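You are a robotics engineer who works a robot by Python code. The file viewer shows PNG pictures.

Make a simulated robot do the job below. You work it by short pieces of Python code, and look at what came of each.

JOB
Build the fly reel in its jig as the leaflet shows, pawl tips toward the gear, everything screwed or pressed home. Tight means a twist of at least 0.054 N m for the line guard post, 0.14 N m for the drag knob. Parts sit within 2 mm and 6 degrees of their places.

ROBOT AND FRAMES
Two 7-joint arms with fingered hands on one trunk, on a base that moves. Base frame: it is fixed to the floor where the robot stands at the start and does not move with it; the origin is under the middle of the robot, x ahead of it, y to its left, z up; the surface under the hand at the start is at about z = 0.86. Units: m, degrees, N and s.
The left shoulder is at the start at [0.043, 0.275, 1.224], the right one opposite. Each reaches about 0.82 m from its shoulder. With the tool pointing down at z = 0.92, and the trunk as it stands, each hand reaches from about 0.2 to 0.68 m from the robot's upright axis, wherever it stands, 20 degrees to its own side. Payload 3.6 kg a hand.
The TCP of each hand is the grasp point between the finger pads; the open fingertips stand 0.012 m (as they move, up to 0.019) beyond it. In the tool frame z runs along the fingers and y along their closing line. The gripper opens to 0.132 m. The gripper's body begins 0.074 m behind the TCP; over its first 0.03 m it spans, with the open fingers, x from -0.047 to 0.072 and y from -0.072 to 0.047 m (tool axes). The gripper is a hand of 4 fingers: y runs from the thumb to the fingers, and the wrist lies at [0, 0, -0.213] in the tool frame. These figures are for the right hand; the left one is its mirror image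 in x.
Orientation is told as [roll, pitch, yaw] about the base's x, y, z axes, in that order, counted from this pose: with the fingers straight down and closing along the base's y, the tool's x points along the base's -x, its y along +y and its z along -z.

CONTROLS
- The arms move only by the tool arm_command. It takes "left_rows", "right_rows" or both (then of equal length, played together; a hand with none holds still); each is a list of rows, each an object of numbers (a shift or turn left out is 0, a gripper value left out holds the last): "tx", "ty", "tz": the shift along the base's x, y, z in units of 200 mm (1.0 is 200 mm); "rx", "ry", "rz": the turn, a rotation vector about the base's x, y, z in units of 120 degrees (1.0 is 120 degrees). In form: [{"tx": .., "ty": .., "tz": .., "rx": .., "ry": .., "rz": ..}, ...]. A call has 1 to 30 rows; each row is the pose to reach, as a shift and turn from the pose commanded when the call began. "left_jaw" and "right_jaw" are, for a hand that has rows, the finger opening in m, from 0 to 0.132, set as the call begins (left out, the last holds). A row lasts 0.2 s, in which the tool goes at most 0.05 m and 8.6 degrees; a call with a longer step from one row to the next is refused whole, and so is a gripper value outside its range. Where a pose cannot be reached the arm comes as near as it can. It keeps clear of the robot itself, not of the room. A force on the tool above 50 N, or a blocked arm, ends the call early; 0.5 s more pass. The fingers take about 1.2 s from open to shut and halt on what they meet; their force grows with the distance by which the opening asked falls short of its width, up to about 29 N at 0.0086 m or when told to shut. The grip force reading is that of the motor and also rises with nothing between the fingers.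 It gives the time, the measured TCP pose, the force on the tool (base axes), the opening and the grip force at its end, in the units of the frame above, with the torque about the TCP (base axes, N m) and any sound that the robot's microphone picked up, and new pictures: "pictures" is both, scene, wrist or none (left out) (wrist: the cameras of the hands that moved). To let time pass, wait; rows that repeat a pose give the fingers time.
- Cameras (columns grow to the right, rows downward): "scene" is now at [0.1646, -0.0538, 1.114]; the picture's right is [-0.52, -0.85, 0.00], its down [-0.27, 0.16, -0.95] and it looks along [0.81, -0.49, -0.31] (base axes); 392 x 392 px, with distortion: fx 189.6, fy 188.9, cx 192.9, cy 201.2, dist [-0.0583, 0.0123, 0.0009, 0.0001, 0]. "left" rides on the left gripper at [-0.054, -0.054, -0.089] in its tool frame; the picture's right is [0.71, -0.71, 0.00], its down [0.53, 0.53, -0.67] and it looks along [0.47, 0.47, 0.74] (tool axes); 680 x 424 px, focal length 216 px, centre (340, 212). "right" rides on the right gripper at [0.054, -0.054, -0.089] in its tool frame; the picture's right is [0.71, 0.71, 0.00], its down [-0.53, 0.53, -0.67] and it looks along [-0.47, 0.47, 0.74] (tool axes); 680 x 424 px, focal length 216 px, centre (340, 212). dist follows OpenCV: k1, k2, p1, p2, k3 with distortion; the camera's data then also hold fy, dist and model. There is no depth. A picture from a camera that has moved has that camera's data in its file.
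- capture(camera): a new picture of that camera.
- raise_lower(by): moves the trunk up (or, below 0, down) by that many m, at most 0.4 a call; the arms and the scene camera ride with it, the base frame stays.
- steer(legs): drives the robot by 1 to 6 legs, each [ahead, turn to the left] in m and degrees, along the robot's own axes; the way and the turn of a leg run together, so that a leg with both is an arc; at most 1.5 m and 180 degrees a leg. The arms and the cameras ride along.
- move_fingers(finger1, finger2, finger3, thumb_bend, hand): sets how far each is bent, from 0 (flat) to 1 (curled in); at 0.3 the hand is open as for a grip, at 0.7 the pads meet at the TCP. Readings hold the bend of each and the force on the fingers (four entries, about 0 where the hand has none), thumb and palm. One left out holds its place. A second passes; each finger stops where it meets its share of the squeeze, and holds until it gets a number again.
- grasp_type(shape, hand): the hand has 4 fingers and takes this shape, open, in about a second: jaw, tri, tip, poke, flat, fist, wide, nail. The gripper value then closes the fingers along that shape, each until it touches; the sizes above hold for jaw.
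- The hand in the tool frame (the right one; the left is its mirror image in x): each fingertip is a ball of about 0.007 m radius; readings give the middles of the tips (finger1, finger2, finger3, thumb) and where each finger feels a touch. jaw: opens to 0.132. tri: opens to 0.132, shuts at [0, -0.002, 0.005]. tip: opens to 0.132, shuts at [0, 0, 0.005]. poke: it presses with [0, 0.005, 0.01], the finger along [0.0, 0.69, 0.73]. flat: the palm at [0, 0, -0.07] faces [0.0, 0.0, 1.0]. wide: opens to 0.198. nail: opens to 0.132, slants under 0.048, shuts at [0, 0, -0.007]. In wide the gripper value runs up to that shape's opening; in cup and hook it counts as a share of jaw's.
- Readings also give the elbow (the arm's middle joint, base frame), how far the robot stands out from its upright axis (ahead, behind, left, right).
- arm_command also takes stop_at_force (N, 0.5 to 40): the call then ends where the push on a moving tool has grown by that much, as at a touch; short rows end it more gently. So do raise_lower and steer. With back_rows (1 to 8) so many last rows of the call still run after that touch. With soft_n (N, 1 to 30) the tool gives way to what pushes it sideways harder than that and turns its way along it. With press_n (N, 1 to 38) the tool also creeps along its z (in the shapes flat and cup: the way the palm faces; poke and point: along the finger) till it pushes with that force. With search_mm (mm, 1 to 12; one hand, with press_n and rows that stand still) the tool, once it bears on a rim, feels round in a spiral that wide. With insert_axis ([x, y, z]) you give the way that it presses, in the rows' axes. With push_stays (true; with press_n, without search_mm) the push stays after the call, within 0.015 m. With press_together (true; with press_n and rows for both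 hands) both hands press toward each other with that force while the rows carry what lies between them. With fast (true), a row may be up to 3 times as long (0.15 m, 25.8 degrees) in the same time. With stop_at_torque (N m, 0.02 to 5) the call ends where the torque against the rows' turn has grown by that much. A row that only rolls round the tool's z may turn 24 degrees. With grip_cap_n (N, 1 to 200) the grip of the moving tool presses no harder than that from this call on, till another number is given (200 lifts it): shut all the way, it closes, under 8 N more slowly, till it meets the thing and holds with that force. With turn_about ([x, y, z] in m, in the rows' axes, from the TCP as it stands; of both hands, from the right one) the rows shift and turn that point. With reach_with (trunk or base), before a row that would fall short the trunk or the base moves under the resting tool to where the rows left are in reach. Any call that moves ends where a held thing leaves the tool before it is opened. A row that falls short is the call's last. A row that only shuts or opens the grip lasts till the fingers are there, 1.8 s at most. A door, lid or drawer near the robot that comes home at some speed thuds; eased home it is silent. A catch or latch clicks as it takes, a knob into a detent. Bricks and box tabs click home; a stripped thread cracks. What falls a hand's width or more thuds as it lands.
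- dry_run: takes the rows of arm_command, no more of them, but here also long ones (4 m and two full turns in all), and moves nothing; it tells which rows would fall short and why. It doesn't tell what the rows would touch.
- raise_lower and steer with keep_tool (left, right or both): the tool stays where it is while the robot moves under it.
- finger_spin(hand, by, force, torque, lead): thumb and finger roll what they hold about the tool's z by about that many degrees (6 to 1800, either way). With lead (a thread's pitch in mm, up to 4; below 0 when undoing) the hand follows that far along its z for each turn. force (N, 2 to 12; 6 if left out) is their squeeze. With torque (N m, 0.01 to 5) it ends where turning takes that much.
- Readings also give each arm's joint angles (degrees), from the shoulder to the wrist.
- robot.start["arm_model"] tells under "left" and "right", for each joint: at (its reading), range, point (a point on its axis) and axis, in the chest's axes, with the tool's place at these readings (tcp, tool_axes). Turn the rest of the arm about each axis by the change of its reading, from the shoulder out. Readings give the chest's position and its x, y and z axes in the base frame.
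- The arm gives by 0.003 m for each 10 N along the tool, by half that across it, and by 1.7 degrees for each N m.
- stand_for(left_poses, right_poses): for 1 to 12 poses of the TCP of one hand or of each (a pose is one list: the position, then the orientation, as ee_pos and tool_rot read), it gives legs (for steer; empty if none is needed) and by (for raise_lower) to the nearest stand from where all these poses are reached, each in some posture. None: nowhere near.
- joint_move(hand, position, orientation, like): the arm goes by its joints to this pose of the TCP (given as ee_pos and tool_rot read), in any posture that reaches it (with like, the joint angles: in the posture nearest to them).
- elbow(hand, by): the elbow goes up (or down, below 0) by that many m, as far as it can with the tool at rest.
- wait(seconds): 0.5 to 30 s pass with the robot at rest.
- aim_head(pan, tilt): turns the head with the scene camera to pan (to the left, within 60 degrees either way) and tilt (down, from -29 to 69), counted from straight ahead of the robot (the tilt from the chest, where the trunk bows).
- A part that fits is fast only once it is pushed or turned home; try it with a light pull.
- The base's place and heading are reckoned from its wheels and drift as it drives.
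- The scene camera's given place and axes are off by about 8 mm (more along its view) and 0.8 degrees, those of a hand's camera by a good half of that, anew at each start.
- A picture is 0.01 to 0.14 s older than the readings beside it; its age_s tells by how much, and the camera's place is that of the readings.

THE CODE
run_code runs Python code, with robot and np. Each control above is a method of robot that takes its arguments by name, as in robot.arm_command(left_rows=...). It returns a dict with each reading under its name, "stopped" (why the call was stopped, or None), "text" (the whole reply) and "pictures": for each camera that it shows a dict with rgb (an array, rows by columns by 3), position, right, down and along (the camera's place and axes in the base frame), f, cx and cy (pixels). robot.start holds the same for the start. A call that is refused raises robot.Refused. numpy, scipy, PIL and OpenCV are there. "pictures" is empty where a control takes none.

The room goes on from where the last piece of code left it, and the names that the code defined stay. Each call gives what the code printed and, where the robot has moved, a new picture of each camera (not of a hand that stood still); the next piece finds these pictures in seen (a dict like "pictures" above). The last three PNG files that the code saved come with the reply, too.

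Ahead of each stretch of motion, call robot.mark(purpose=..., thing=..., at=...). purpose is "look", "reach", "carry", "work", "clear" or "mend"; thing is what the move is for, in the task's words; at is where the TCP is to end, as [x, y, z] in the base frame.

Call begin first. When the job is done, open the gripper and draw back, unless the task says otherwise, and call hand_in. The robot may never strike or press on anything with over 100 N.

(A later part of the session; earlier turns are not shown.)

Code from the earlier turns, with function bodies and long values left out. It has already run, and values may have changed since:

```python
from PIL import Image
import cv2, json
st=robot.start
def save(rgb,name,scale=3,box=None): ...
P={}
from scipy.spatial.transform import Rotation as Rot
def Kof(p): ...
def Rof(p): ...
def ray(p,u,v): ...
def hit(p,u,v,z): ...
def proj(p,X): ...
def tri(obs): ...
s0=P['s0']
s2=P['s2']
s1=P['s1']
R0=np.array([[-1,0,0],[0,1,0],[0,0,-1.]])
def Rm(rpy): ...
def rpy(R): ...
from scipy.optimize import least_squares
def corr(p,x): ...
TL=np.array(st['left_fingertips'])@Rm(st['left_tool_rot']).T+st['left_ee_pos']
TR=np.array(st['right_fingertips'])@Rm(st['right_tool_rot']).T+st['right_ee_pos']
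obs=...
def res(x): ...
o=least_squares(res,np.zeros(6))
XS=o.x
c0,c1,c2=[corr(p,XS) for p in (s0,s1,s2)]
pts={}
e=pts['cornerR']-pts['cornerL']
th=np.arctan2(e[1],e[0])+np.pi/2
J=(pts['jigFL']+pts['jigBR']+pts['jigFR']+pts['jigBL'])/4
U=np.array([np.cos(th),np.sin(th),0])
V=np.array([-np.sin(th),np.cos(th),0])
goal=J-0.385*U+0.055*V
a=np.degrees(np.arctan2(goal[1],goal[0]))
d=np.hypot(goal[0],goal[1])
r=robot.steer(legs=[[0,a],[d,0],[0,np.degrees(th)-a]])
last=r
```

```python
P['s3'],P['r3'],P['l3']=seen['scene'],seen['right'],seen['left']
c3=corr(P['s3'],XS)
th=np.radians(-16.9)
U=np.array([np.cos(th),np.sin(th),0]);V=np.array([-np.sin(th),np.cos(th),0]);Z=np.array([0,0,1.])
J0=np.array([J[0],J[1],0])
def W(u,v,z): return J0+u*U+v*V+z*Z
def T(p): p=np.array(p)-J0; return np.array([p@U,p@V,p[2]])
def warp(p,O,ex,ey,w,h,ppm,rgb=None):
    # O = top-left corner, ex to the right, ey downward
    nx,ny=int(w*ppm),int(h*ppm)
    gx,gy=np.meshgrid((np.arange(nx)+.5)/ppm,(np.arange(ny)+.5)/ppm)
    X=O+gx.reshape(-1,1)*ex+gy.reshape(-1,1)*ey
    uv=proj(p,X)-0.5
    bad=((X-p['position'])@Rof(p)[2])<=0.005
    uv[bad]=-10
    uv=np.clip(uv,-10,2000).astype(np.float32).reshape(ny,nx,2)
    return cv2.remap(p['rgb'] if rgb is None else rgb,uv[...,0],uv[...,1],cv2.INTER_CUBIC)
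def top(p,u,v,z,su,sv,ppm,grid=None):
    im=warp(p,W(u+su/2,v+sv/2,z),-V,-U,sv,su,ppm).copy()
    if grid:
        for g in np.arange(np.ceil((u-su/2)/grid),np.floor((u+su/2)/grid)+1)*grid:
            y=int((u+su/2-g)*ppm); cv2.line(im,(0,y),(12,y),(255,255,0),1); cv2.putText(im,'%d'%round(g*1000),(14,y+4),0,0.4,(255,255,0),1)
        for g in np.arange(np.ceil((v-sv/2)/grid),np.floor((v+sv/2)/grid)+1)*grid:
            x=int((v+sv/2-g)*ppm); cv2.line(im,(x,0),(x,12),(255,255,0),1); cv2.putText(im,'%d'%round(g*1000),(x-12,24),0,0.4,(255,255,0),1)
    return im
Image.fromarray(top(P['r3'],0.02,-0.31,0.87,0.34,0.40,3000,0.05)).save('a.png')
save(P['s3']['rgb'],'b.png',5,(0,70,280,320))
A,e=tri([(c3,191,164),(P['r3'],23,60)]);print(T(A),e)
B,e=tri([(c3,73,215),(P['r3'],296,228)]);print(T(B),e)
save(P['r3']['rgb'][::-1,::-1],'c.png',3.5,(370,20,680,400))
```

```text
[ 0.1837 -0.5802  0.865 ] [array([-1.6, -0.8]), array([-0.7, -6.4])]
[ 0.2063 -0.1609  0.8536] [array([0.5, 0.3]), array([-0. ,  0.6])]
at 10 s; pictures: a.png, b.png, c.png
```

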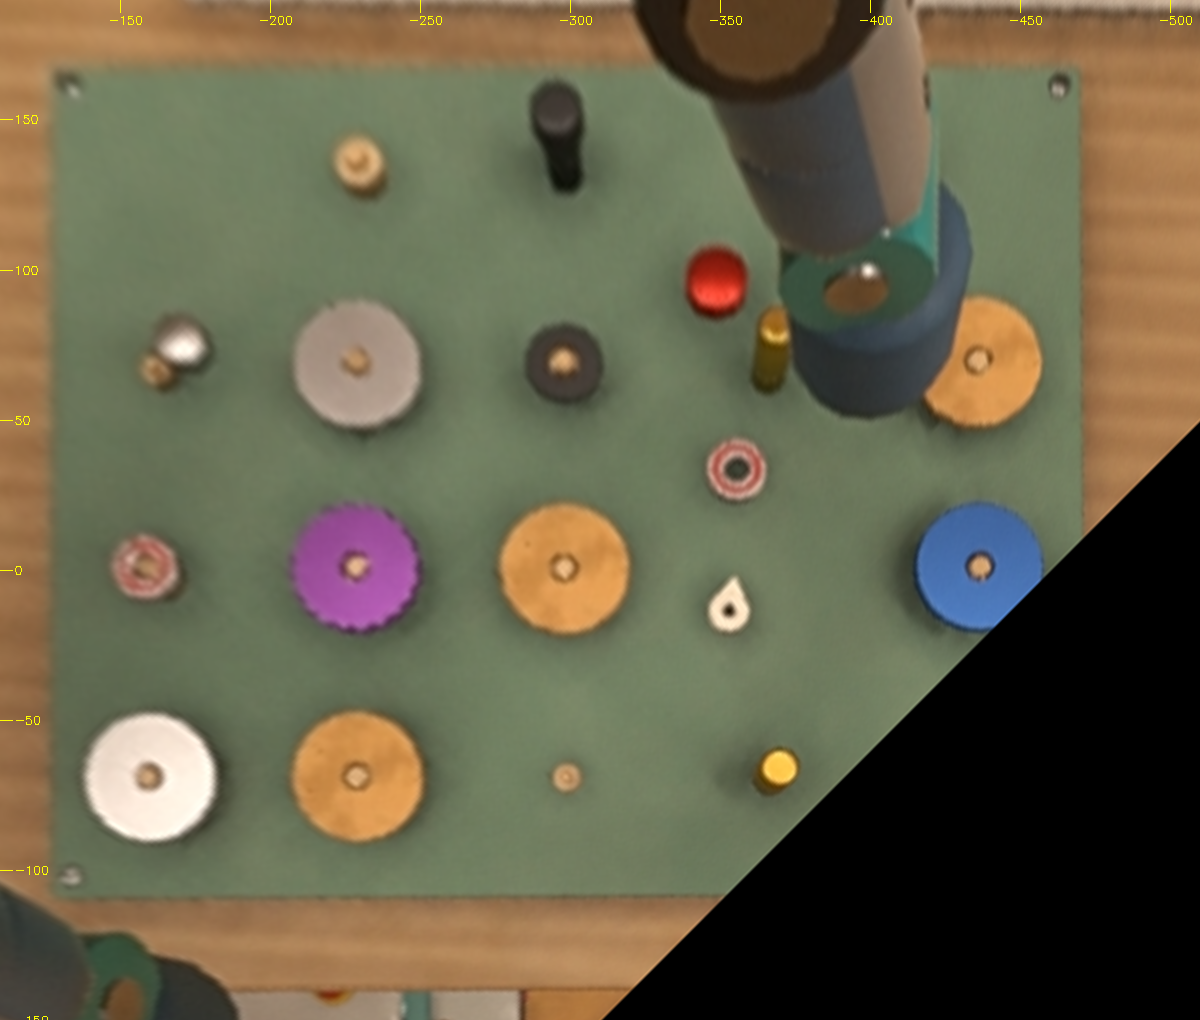

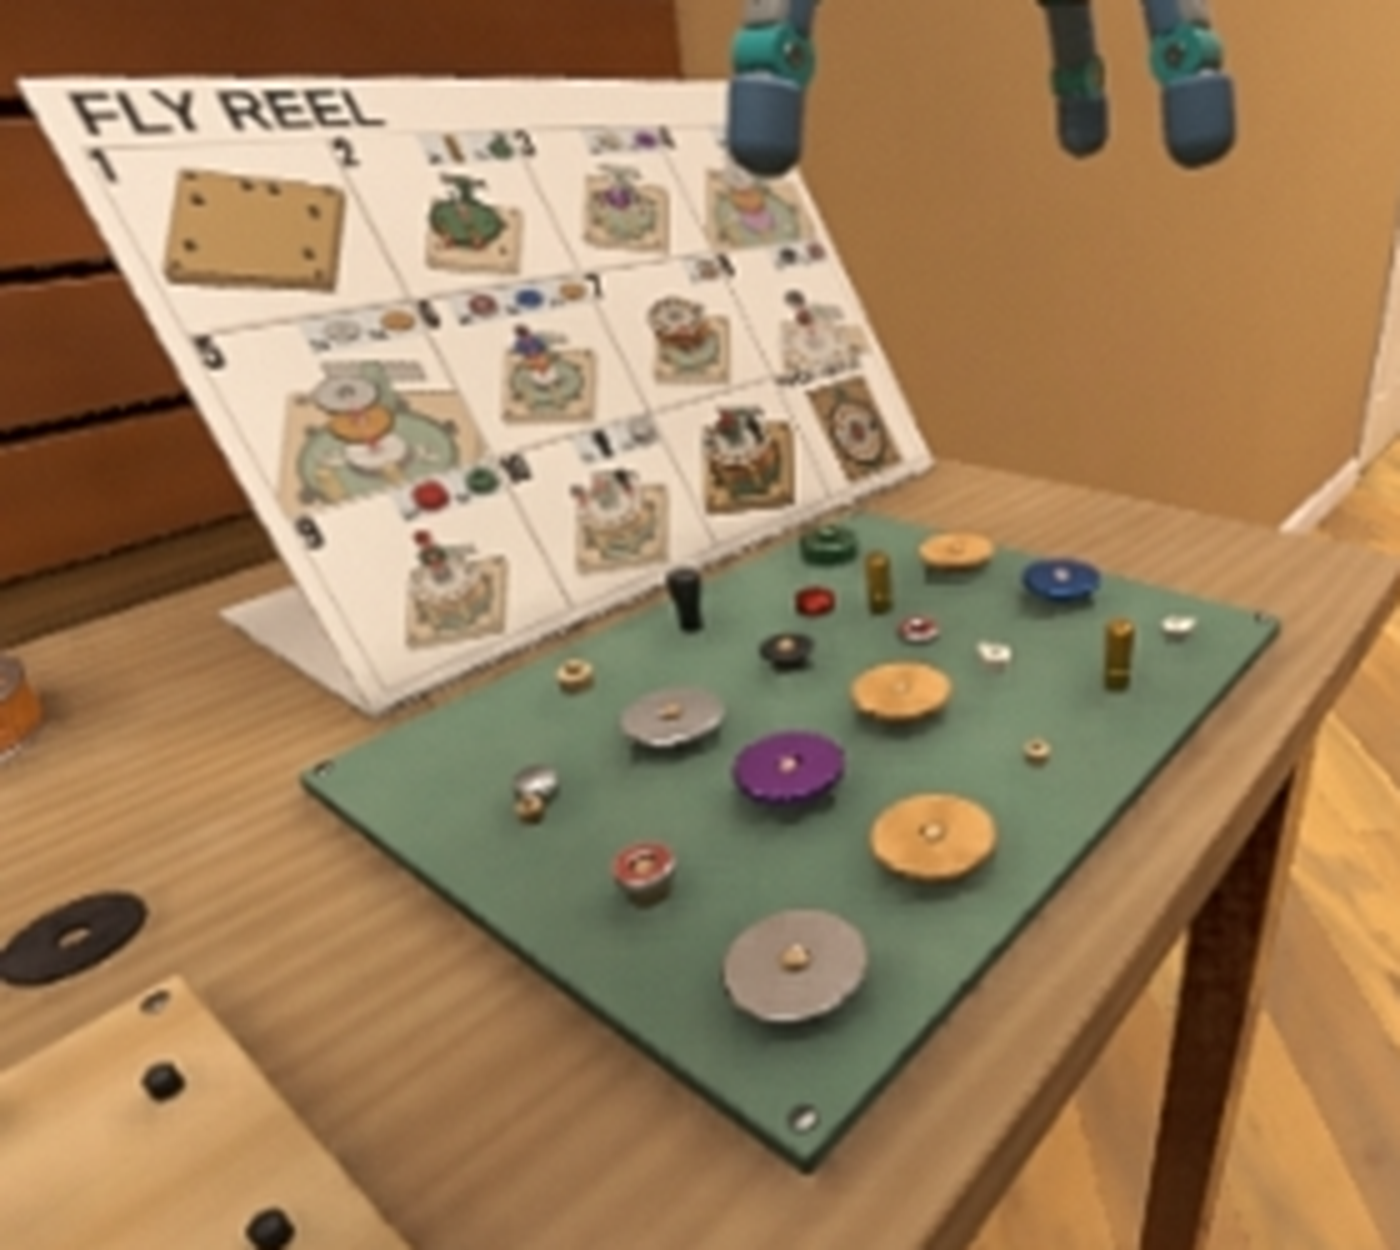

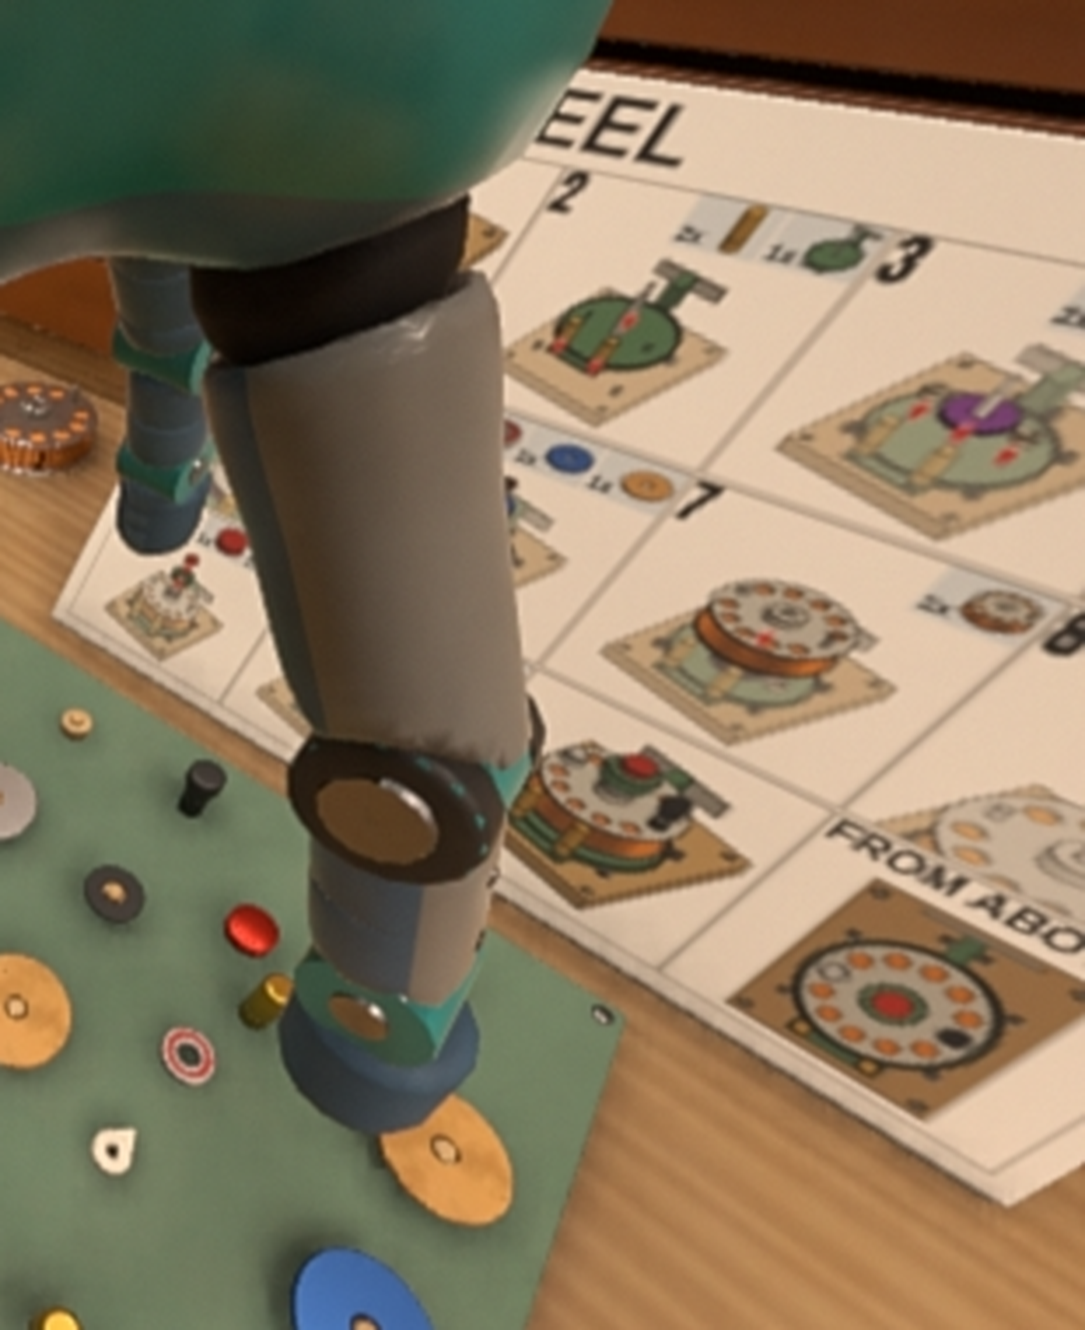

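```python
A,e=tri([(c3,4,85.6),(c0,745/3,415/3)]);print(T(A),e)
A,e=tri([(c3,187,163),(c0,1048/3,608/3)]);print(T(A),e)
A,e=tri([(c3,187,163),(P['r3'],23,60)]);print(T(A),e)
A,e=tri([(c3,75,213),(c0,787/3,637/3)]);print(T(A),e)
# digits 2, 3, 7
def rr(x,y): return 680-(370+x/3.5),424-(20+y/3.5)
for n,a,b in [('2',(346,152),(567,193)),('3',(527,143),(905,260)),('7',(597,287),(698,500)),('8',(727,266),(1063,633)),('above',(858,428),(888,1003)),('red9',(430,495),(232,541)),('blue',(528,298),(570,458))]:
    A,e=tri([(c3,a[0]/5,70+a[1]/5),(P['r3'],*rr(*b))]);print(n,T(A),e)
print(T(hit(P['r3'],23,60,0.86)),T(hit(P['r3'],296,228,0.86)))
```

```text
[ 0.2697 -0.1466  1.1207] [array([-0.1, -0.5]), array([-0. ,  0.2])]
[ 0.1009 -0.4695  0.9064] [array([1.9, 1.6]), array([-1.6, -1.6])]
[ 0.1941 -0.5804  0.8635] [array([0.2, 0.1]), array([0.1, 0.8])]
[ 0.1497 -0.1505  0.8827] [array([1.5, 1.7]), array([-0.5, -1.2])]
2 [ 0.3316 -0.2811  1.0872] [array([1. , 1.3]), array([-0.5,  2.8])]
3 [ 0.3295 -0.3822  1.0875] [array([0.7, 1. ]), array([-1.,  3.])]
7 [ 0.2854 -0.3814  1.0112] [array([0.5, 0.5]), array([-0.3,  1.4])]
8 [ 0.2807 -0.4783  1.0115] [array([0.5, 0.5]), array([-0.4,  1.9])]
above [ 0.2121 -0.5197  0.9033] [array([0.6, 0.3]), array([0.2, 2. ])]
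red9 [ 0.2435 -0.2368  0.9348] [array([0.7, 0.5]), array([-0.1,  1.1])]
blue [ 0.2873 -0.338   1.0105] [array([0.7, 0.8]), array([-0.3,  1.9])]
[ 0.1964 -0.5833  0.86  ] [ 0.1988 -0.1654  0.86  ]
at 10 s; pictures: none, as the robot has not moved
```

```python
from scipy.spatial.transform import Slerp
TH=np.degrees(th)
def pose(h,r=None):
    r=r or last
    return np.array(r[h+'_ee_pos'],float),Rm(r[h+'_tool_rot'])
def Rt(yaw,pitch=0,roll=0): # orientation in table axes
    return Rot.from_euler('z',TH,degrees=True).as_matrix()@Rm([roll,pitch,yaw])
def row(dp,dR=None):
    rv=np.zeros(3) if dR is None else np.degrees(Rot.from_matrix(dR).as_rotvec())/120
    return dict(tx=float(dp[0]/.2),ty=float(dp[1]/.2),tz=float(dp[2]/.2),rx=float(rv[0]),ry=float(rv[1]),rz=float(rv[2]))
def plan(h,wps,v=0.04,w=8.0,n=None,smooth=0.12,start=None):
    p0,Ra=start or pose(h)
    ps=[p0]+[np.array(x[0],float) for x in wps]; Rs=[Ra]
    for x in wps: Rs.append(Rs[-1] if x[1] is None else x[1])
    ts=[0]
    for i in range(1,len(ps)):
        vv=wps[i-1][2] if len(wps[i-1])>2 else v
        ts.append(ts[-1]+max(np.linalg.norm(ps[i]-ps[i-1])/vv,np.degrees(Rot.from_matrix(Rs[i]@Rs[i-1].T).magnitude())/w,1e-3))
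    ts=np.array(ts); N=n or max(1,int(np.ceil(ts[-1]-1e-6)))
    sl=Slerp(ts,Rot.from_matrix(Rs)); ps=np.array(ps)
    def at(t): return np.array([np.interp(t,ts,ps[:,k]) for k in range(3)])
    rows=[]
    for i in range(1,N+1):
        t=ts[-1]*i/N; hw=min(0.9,t,ts[-1]-t)
        p=np.mean([at(t+s*hw) for s in (-1,-.5,0,.5,1)],0)
        rows.append(row(p-p0,sl(min(t,ts[-1])).as_matrix()@Ra.T))
    return rows
def brief(r,hs=('left','right')):
    print('t',r['time'],'stopped:',r['stopped'])
    for h in hs:
        p,R=pose(h,r); e=Rot.from_matrix(Rot.from_euler('z',-TH,degrees=True).as_matrix()@R@R0.T).as_euler('xyz',degrees=True)
        print(h,'uvz',np.round(T(p)*1000,1),'rpy',np.round(e,1),'F',r[h+'_contact_force'],'M',r[h+'_ft_torque'],'gap',r[h+'_finger_gap'],'grip',r[h+'_finger_force'],'q',r[h+'_joint angles'])
    known=('time','left_','right_','trunk','robot x','stands','chest','head pan')
    for l in r['text'].split('\n'):
        if l.strip() and not l.startswith(known): print('  >>',l)
LOG=[]
def cmd(h,rows,jaw=None,quiet=False,**kw):
    global last
    a={h+'_rows':rows}
    if jaw is not None: a[h+'_jaw']=float(jaw)
    last=robot.arm_command(**a,**kw); LOG.append(last)
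    if not quiet: brief(last,(h,))
    return last
def go(h,wps,jaw=None,v=0.04,w=8.0,n=None,**kw):
    return cmd(h,plan(h,wps,v,w,n),jaw,**kw)
def dry(h,wps,**kw):
    r=robot.dry_run(**{h+'_rows':plan(h,wps,**kw)}); print(r['text'])
def mark(purpose,thing,at): robot.mark(purpose=purpose,thing=thing,at=[float(x) for x in at])
def grab(cam,n=4):
    ps=[robot.capture(camera=cam)['pictures'][cam] for i in range(n)]
    q=dict(ps[-1]); q['rgb']=np.clip(np.mean([p['rgb'] for p in ps],0)+.5,0,255).astype(np.uint8)
    q['cam']=cam
    if cam!='scene': q['tool']=pose(cam)
    return q
LS=0.5*U+0.866*Z; LN=-0.866*U+0.5*Z; L0=W(0.197,0,0.86)
CAMR=np.array([0.054,-0.054,-0.089])
# tool z toward the leaflet, camera on the right of the tool axis
Rl=Rot.from_rotvec(-V*np.radians(60)).as_matrix()@Rt(45)
Rl=Rot.from_rotvec(LS*np.radians(-10)).as_matrix()@Rl
print('tool z',T(J0+Rl[:,2]),'cam offset',T(J0+Rl@CAMR))
def leafpose(v,s,d=0.125): return L0+v*V+s*LS+d*LN-Rl@CAMR
for v in [-0.255,-0.355,-0.455,-0.555]:
    p=leafpose(v,0.14); tips=np.array([[.105,0,-.019],[-.105,0,-.019],[0,.105,-.019],[0,-.105,-.019]])@Rl.T+p
    print(T(p),(tips-L0)@LN,tips[:,2])
dry('right',[(leafpose(-0.555,0.14),Rl),(leafpose(-0.255,0.14),Rl)])
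```

```text
tool z [ 0.8529 -0.1736 -0.4924] cam offset [-0.0874 -0.0598  0.0505]
[ 0.2461 -0.1952  0.9933] [0.0557 0.0299 0.0299 0.0557] [0.9448 1.0605 0.9319 1.0734]
[ 0.2461 -0.2952  0.9933] [0.0557 0.0299 0.0299 0.0557] [0.9448 1.0605 0.9319 1.0734]
[ 0.2461 -0.3952  0.9933] [0.0557 0.0299 0.0299 0.0557] [0.9448 1.0605 0.9319 1.0734]
[ 0.2461 -0.4952  0.9933] [0.0557 0.0299 0.0299 0.0557] [0.9448 1.0605 0.9319 1.0734]
every row is in reach
right fingertips at the last pose, as now bent (base frame): [[0.621, -0.672, 0.953], [0.665, -0.581, 0.944], [0.714, -0.595, 1.032], [0.67, -0.688, 1.042]]
at 10 s; pictures: scene
```

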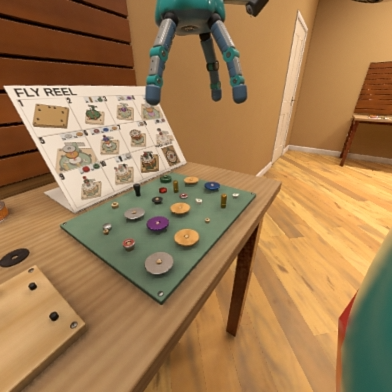

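```python
p=leafpose(-0.262,0.14)
mark('look','leaflet',p)
last=robot.grasp_type(shape='wide',hand='right')
print(last['right_fingertips'],last['right_finger_gap'])
go('right',[(p,Rl)],stop_at_force=None) if False else go('right',[(p,Rl)],v=0.035,w=7)
P['L1']=grab('right',8)
def leaf(p,v0,v1,s0,s1,ppm,off=0): return warp(p,L0+v0*V+s1*LS+off*LN,-V,-LS,v0-v1,s1-s0,ppm)
Image.fromarray(leaf(P['L1'],-0.15,-0.31,-0.005,0.3,5000)).save('a.png')
```

```text
[[0.1018, 0.0009, -0.0149], [0.0, 0.1005, -0.0147], [-0.1013, 0.0004, -0.0144], [-0.0005, -0.0999, -0.014]] 0.1912
t 14.6 stopped: None
right uvz [ 243.6 -202.6  993.5] rpy [-53.7 -33.4  56.5] F [-0.1, 0.0, 0.3] M [-0.02, 0.01, -0.03] gap 0.1966 grip 0.1 q [65.9, 53.4, -74.1, 102.9, -163.7, 71.3, 131.0]
  >> right joints allow a turn about the tool's z of: [40.0, -360.0]
at 15 s; pictures: scene, right, a.png
```

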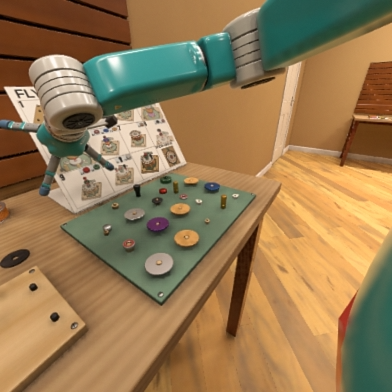

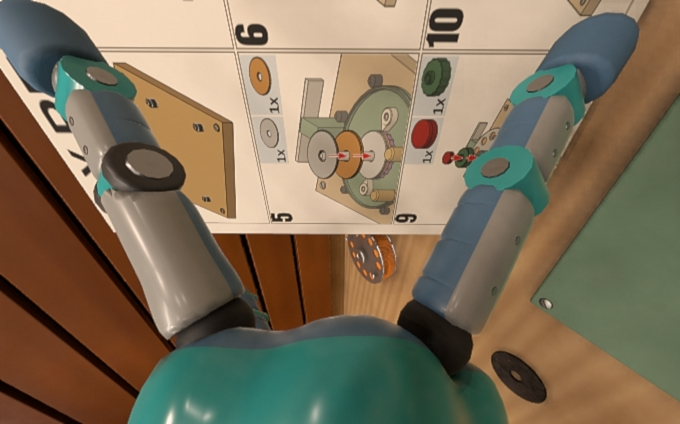

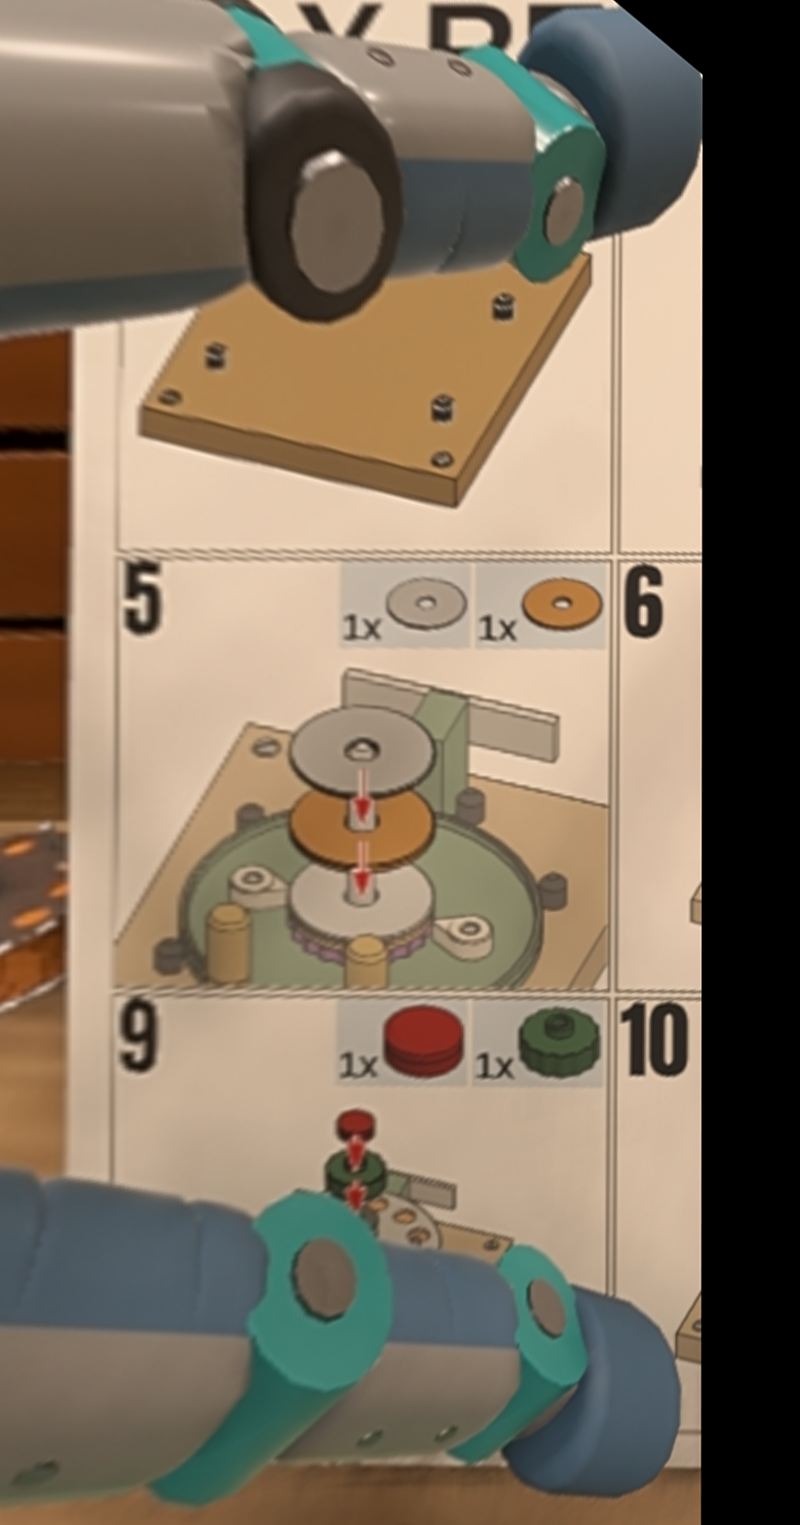

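```python
mark('look','leaflet',leafpose(-0.56,0.183))
for i,v in enumerate([-0.36,-0.46,-0.56]):
    go('right',[(leafpose(v,0.183,0.118),Rl)],v=0.03,w=7)
    P['L%d'%(i+2)]=grab('right',8)
    Image.fromarray(leaf(P['L%d'%(i+2)],v+0.095,v-0.03,0.07,0.29,7000)).save('abc'[i]+'.png')
```

```text
t 16.4 stopped: None
right uvz [ 273.8 -299.5 1027.3] rpy [-53.7 -33.4  56.5] F [0.1, 0.2, -0.4] M [0.02, 0.01, -0.01] gap 0.1967 grip 0.1 q [66.0, 64.6, -71.5, 97.4, -156.1, 56.7, 122.7]
  >> right joints allow a turn about the tool's z of: [80.0, -350.0]
t 17.7 stopped: None
right uvz [ 273.6 -398.3 1028.8] rpy [-53.7 -33.4  56.5] F [-0.6, 0.3, 0.5] M [0.0, 0.0, 0.04] gap 0.1967 grip 0.0 q [65.2, 75.0, -74.1, 92.0, -150.5, 41.3, 117.7]
  >> right joints allow a turn about the tool's z of: [110.0, -330.0]
t 18.9 stopped: None
right uvz [ 274.1 -502.1 1025.8] rpy [-54.3 -33.7  57. ] F [0.0, 0.7, 0.0] M [0.03, 0.01, -0.02] gap 0.1966 grip 0.1 q [61.5, 78.6, -75.5, 77.8, -141.9, 23.4, 106.7]
  >> right joints allow a turn about the tool's z of: [150.0, -320.0]
at 19 s; pictures: scene, right, a.png, b.png, c.png
```

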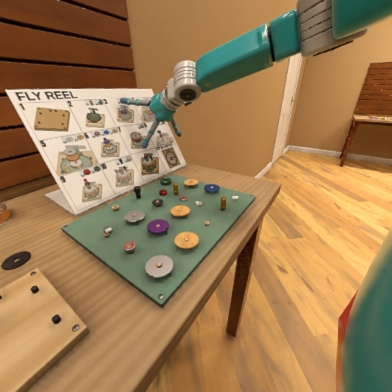

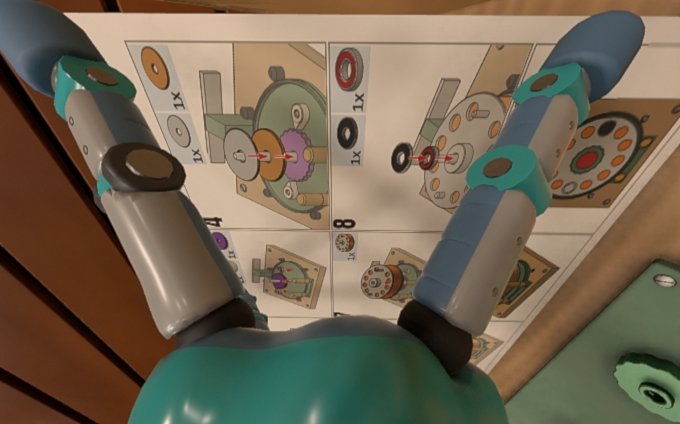

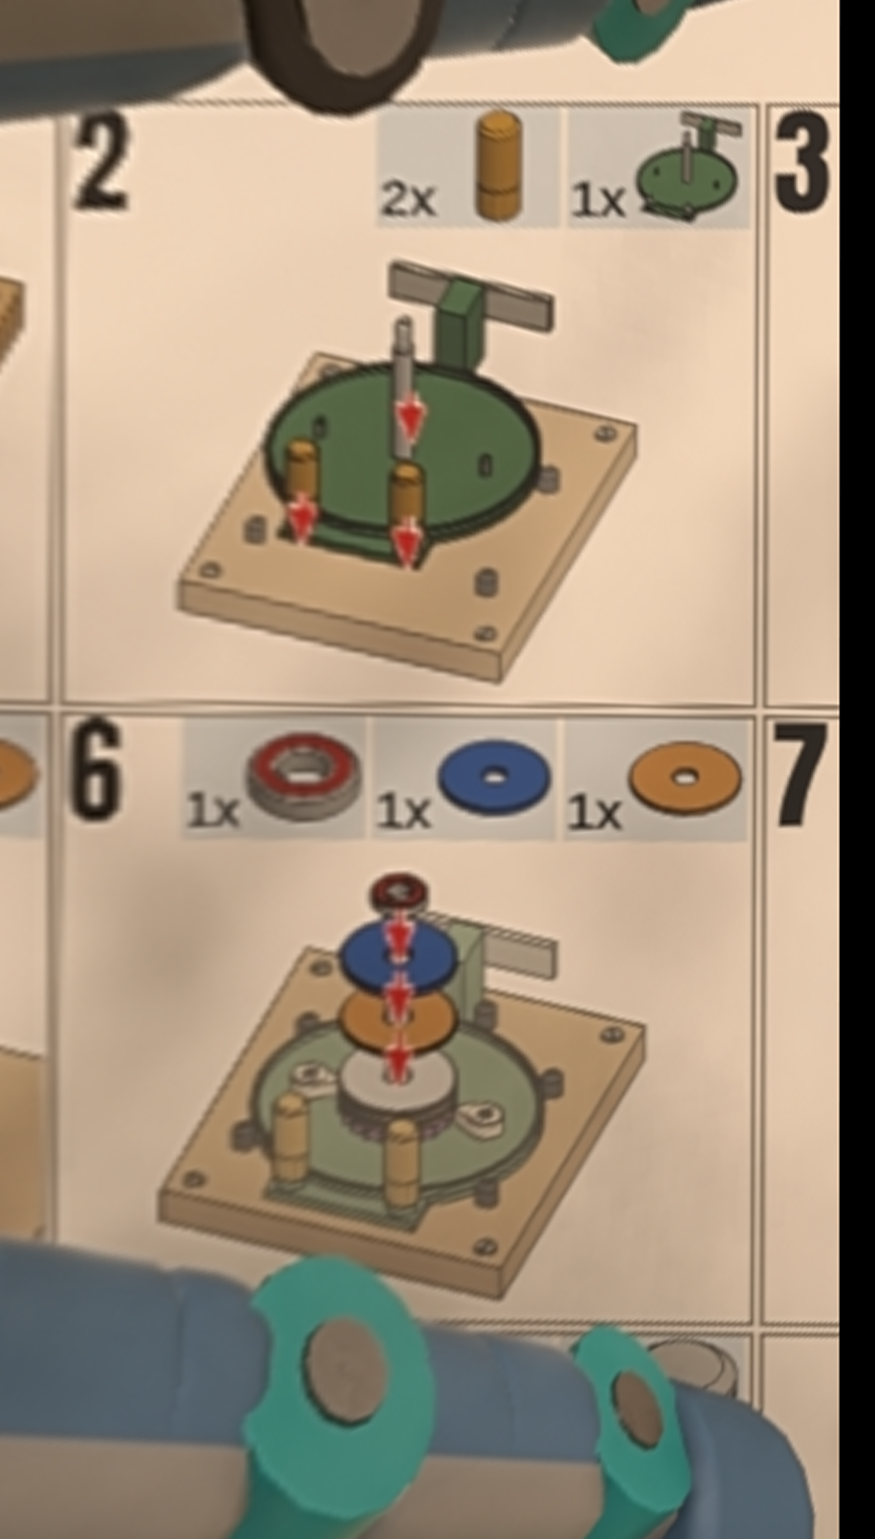

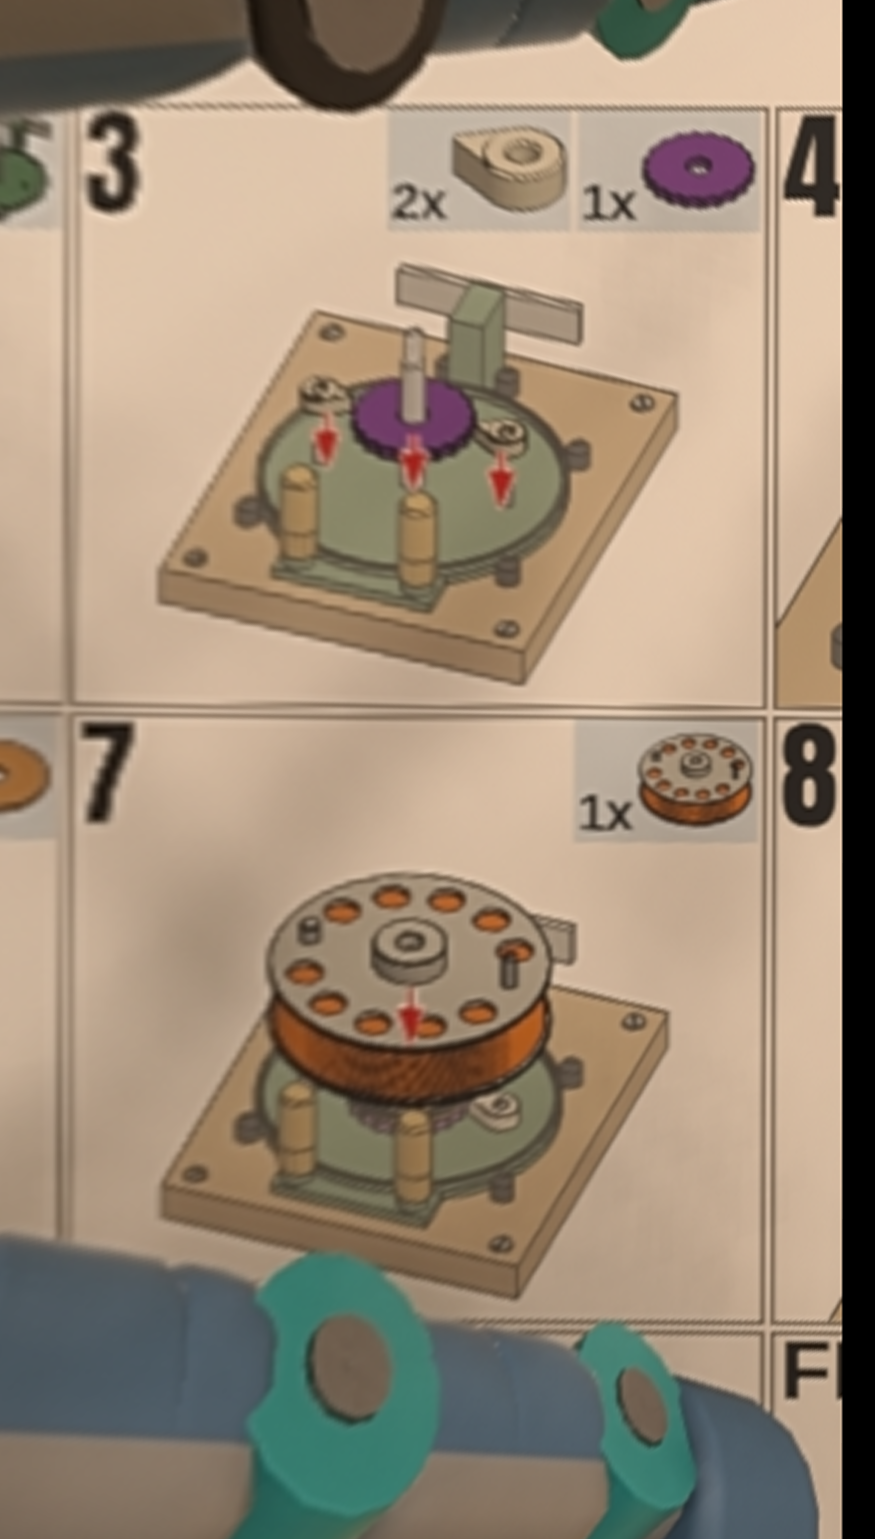

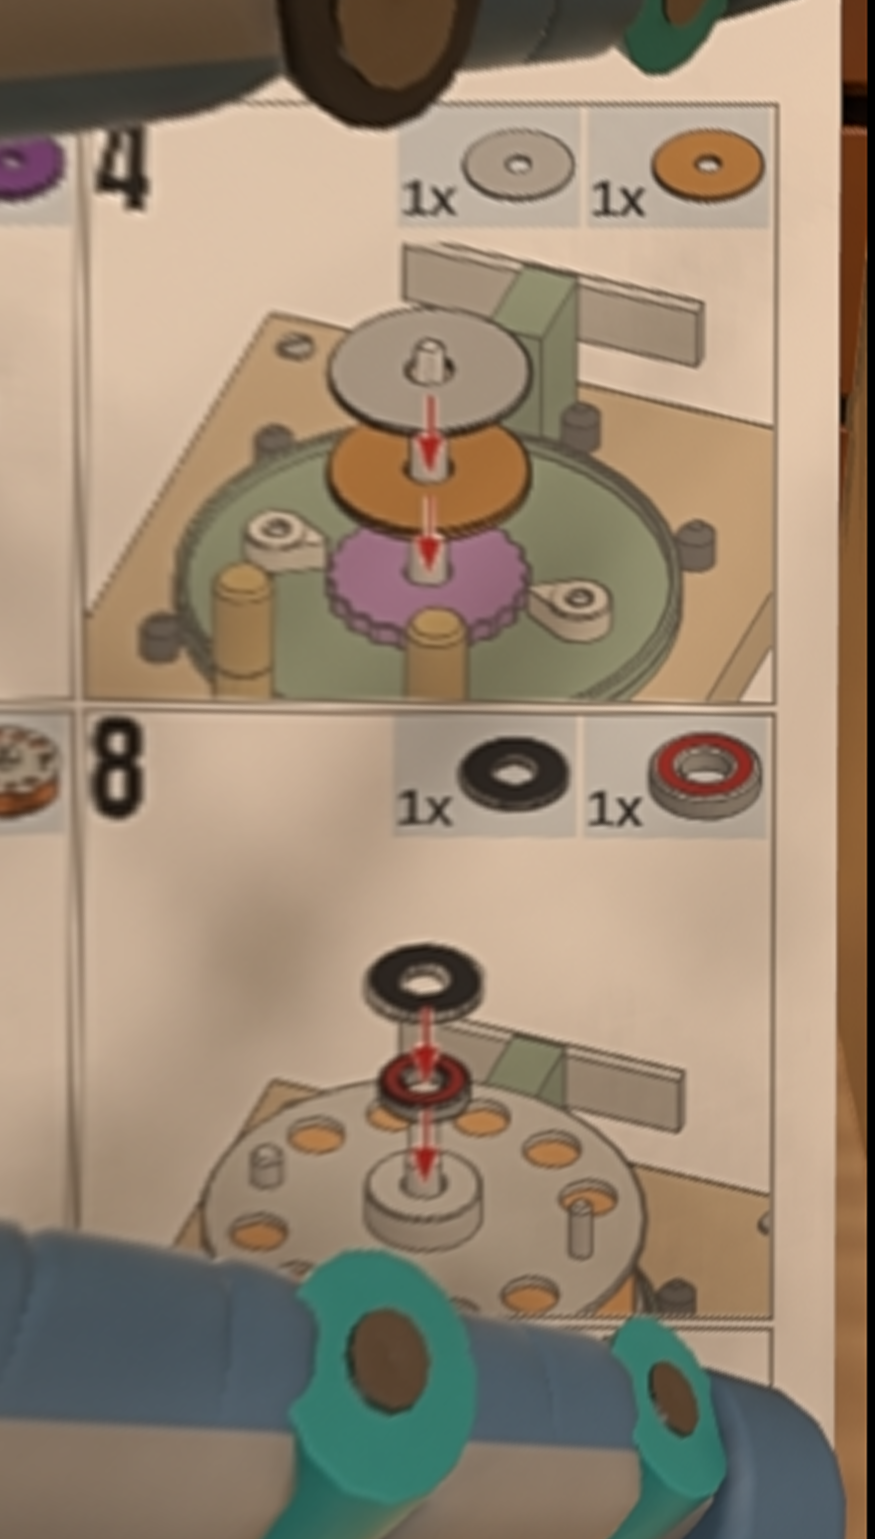

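```python
for v in [-0.555,-0.36]:
    p=leafpose(v,0.108,0.12); tips=np.array(last['right_fingertips'])@Rl.T+p
    print([T(t) for t in tips],(tips-L0)@LN)
mark('look','leaflet',leafpose(-0.36,0.108,0.12))
for i,v in enumerate([-0.55,-0.36]):
    go('right',[(leafpose(v,0.108,0.12),Rl)],v=0.03,w=7)
    P['L%d'%(i+5)]=grab('right',8)
    Image.fromarray(leaf(P['L%d'%(i+5)],v+0.19,v-0.03,0.0,0.11,7000)).save('abc'[i]+'.png')
```

```text
[array([ 0.1738, -0.5647,  0.9144]), array([ 0.1948, -0.4212,  0.9024]), array([ 0.2679, -0.4224,  1.0266]), array([ 0.2444, -0.5646,  1.0433])] [0.0473 0.0231 0.0219 0.0506]
[array([ 0.1738, -0.3697,  0.9144]), array([ 0.1948, -0.2262,  0.9024]), array([ 0.2679, -0.2274,  1.0266]), array([ 0.2444, -0.3696,  1.0433])] [0.0473 0.0231 0.0219 0.0506]
t 19.9 stopped: None
right uvz [ 234.5 -490.   963.6] rpy [-54.  -33.3  56.4] F [-0.2, 0.2, -0.8] M [0.03, 0.0, -0.01] gap 0.1965 grip 0.0 q [46.0, 78.2, -64.7, 85.9, -160.9, 27.4, 120.3]
  >> right joints allow a turn about the tool's z of: [150.0, -300.0]
t 21.5 stopped: None
right uvz [ 235.7 -381.3  963.3] rpy [-53.3 -33.5  56.4] F [-0.2, -0.4, -0.5] M [0.02, 0.01, -0.01] gap 0.1965 grip 0.0 q [31.0, 60.4, -34.4, 97.3, -163.3, 50.7, 100.9]
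  >> right hand out of reach, approached as far as the arm can: row 5 (row 5: joint 5 at its end (1 is at the shoulder); short by 0.026 m and 0.0 degrees)
  >> right joints allow a turn about the tool's z of: [90.0, -280.0]
at 21 s; pictures: scene, right, a.png, b.png
```

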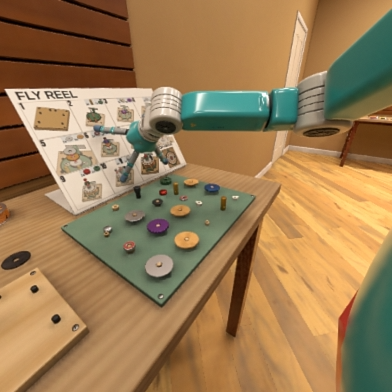

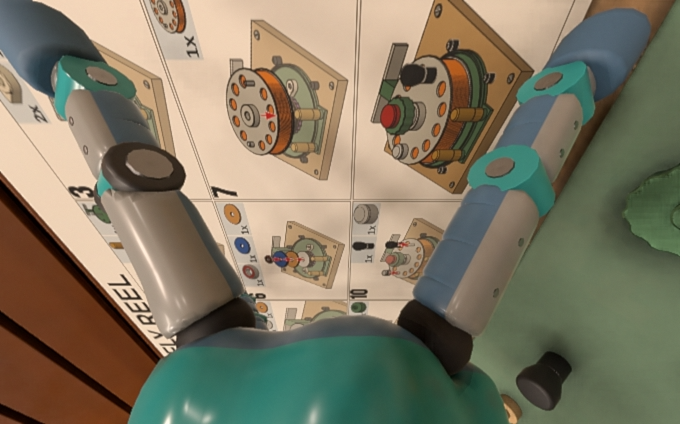

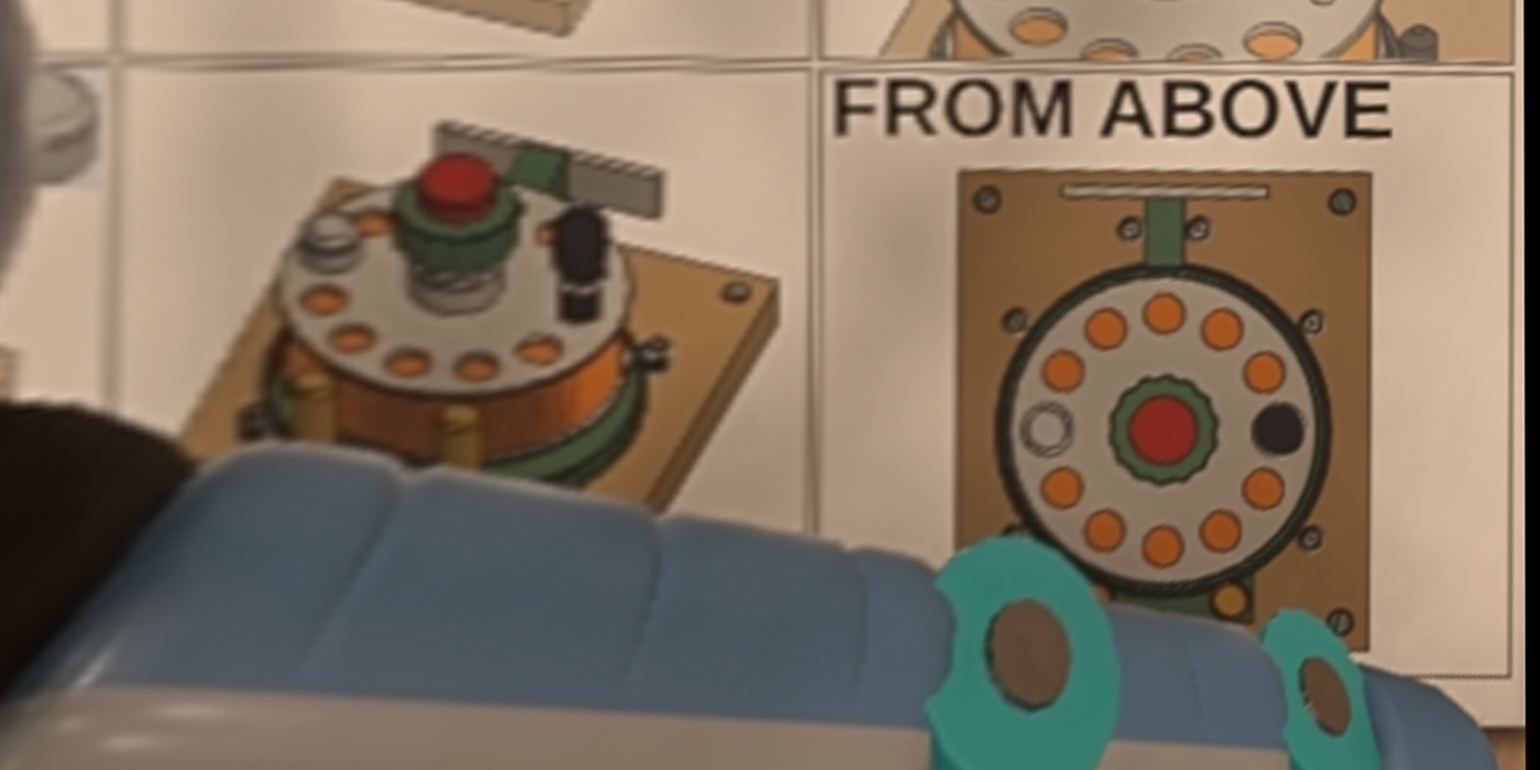

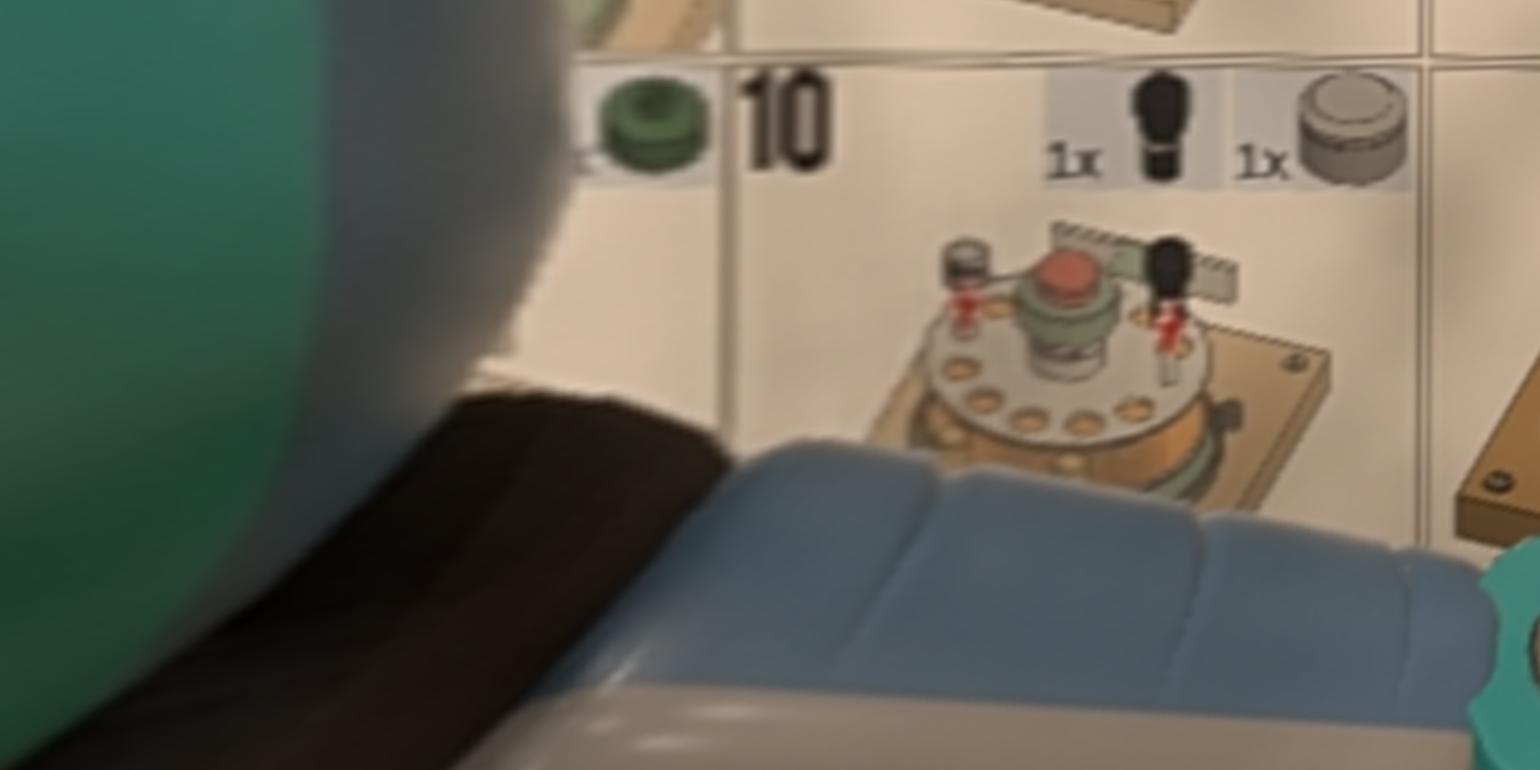

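```python
mark('look','reel frame',pose('left')[0])
last=robot.aim_head(pan=40,tilt=38)
P['s4']=grab('scene',8); c4=corr(P['s4'],XS)
P['l4']=grab('left',6)
Image.fromarray(np.hstack([top(c4,0.06,0.41,0.864,0.2,0.2,3500,0.02),top(c1,0.06,0.41,0.864,0.2,0.2,3500,0.02)])).save('a.png')
Image.fromarray(top(P['l4'],0.02,0,0.87,0.2,0.2,5500,0.02)).save('b.png')
uv=proj(c4,W(0.06,0.41,0.87))[0]
save(P['s4']['rgb'],'c.png',10,(int(uv[0])-45,int(uv[1])-40,int(uv[0])+45,int(uv[1])+30))
```

```text
at 24 s; pictures: scene, a.png, b.png, c.png
```

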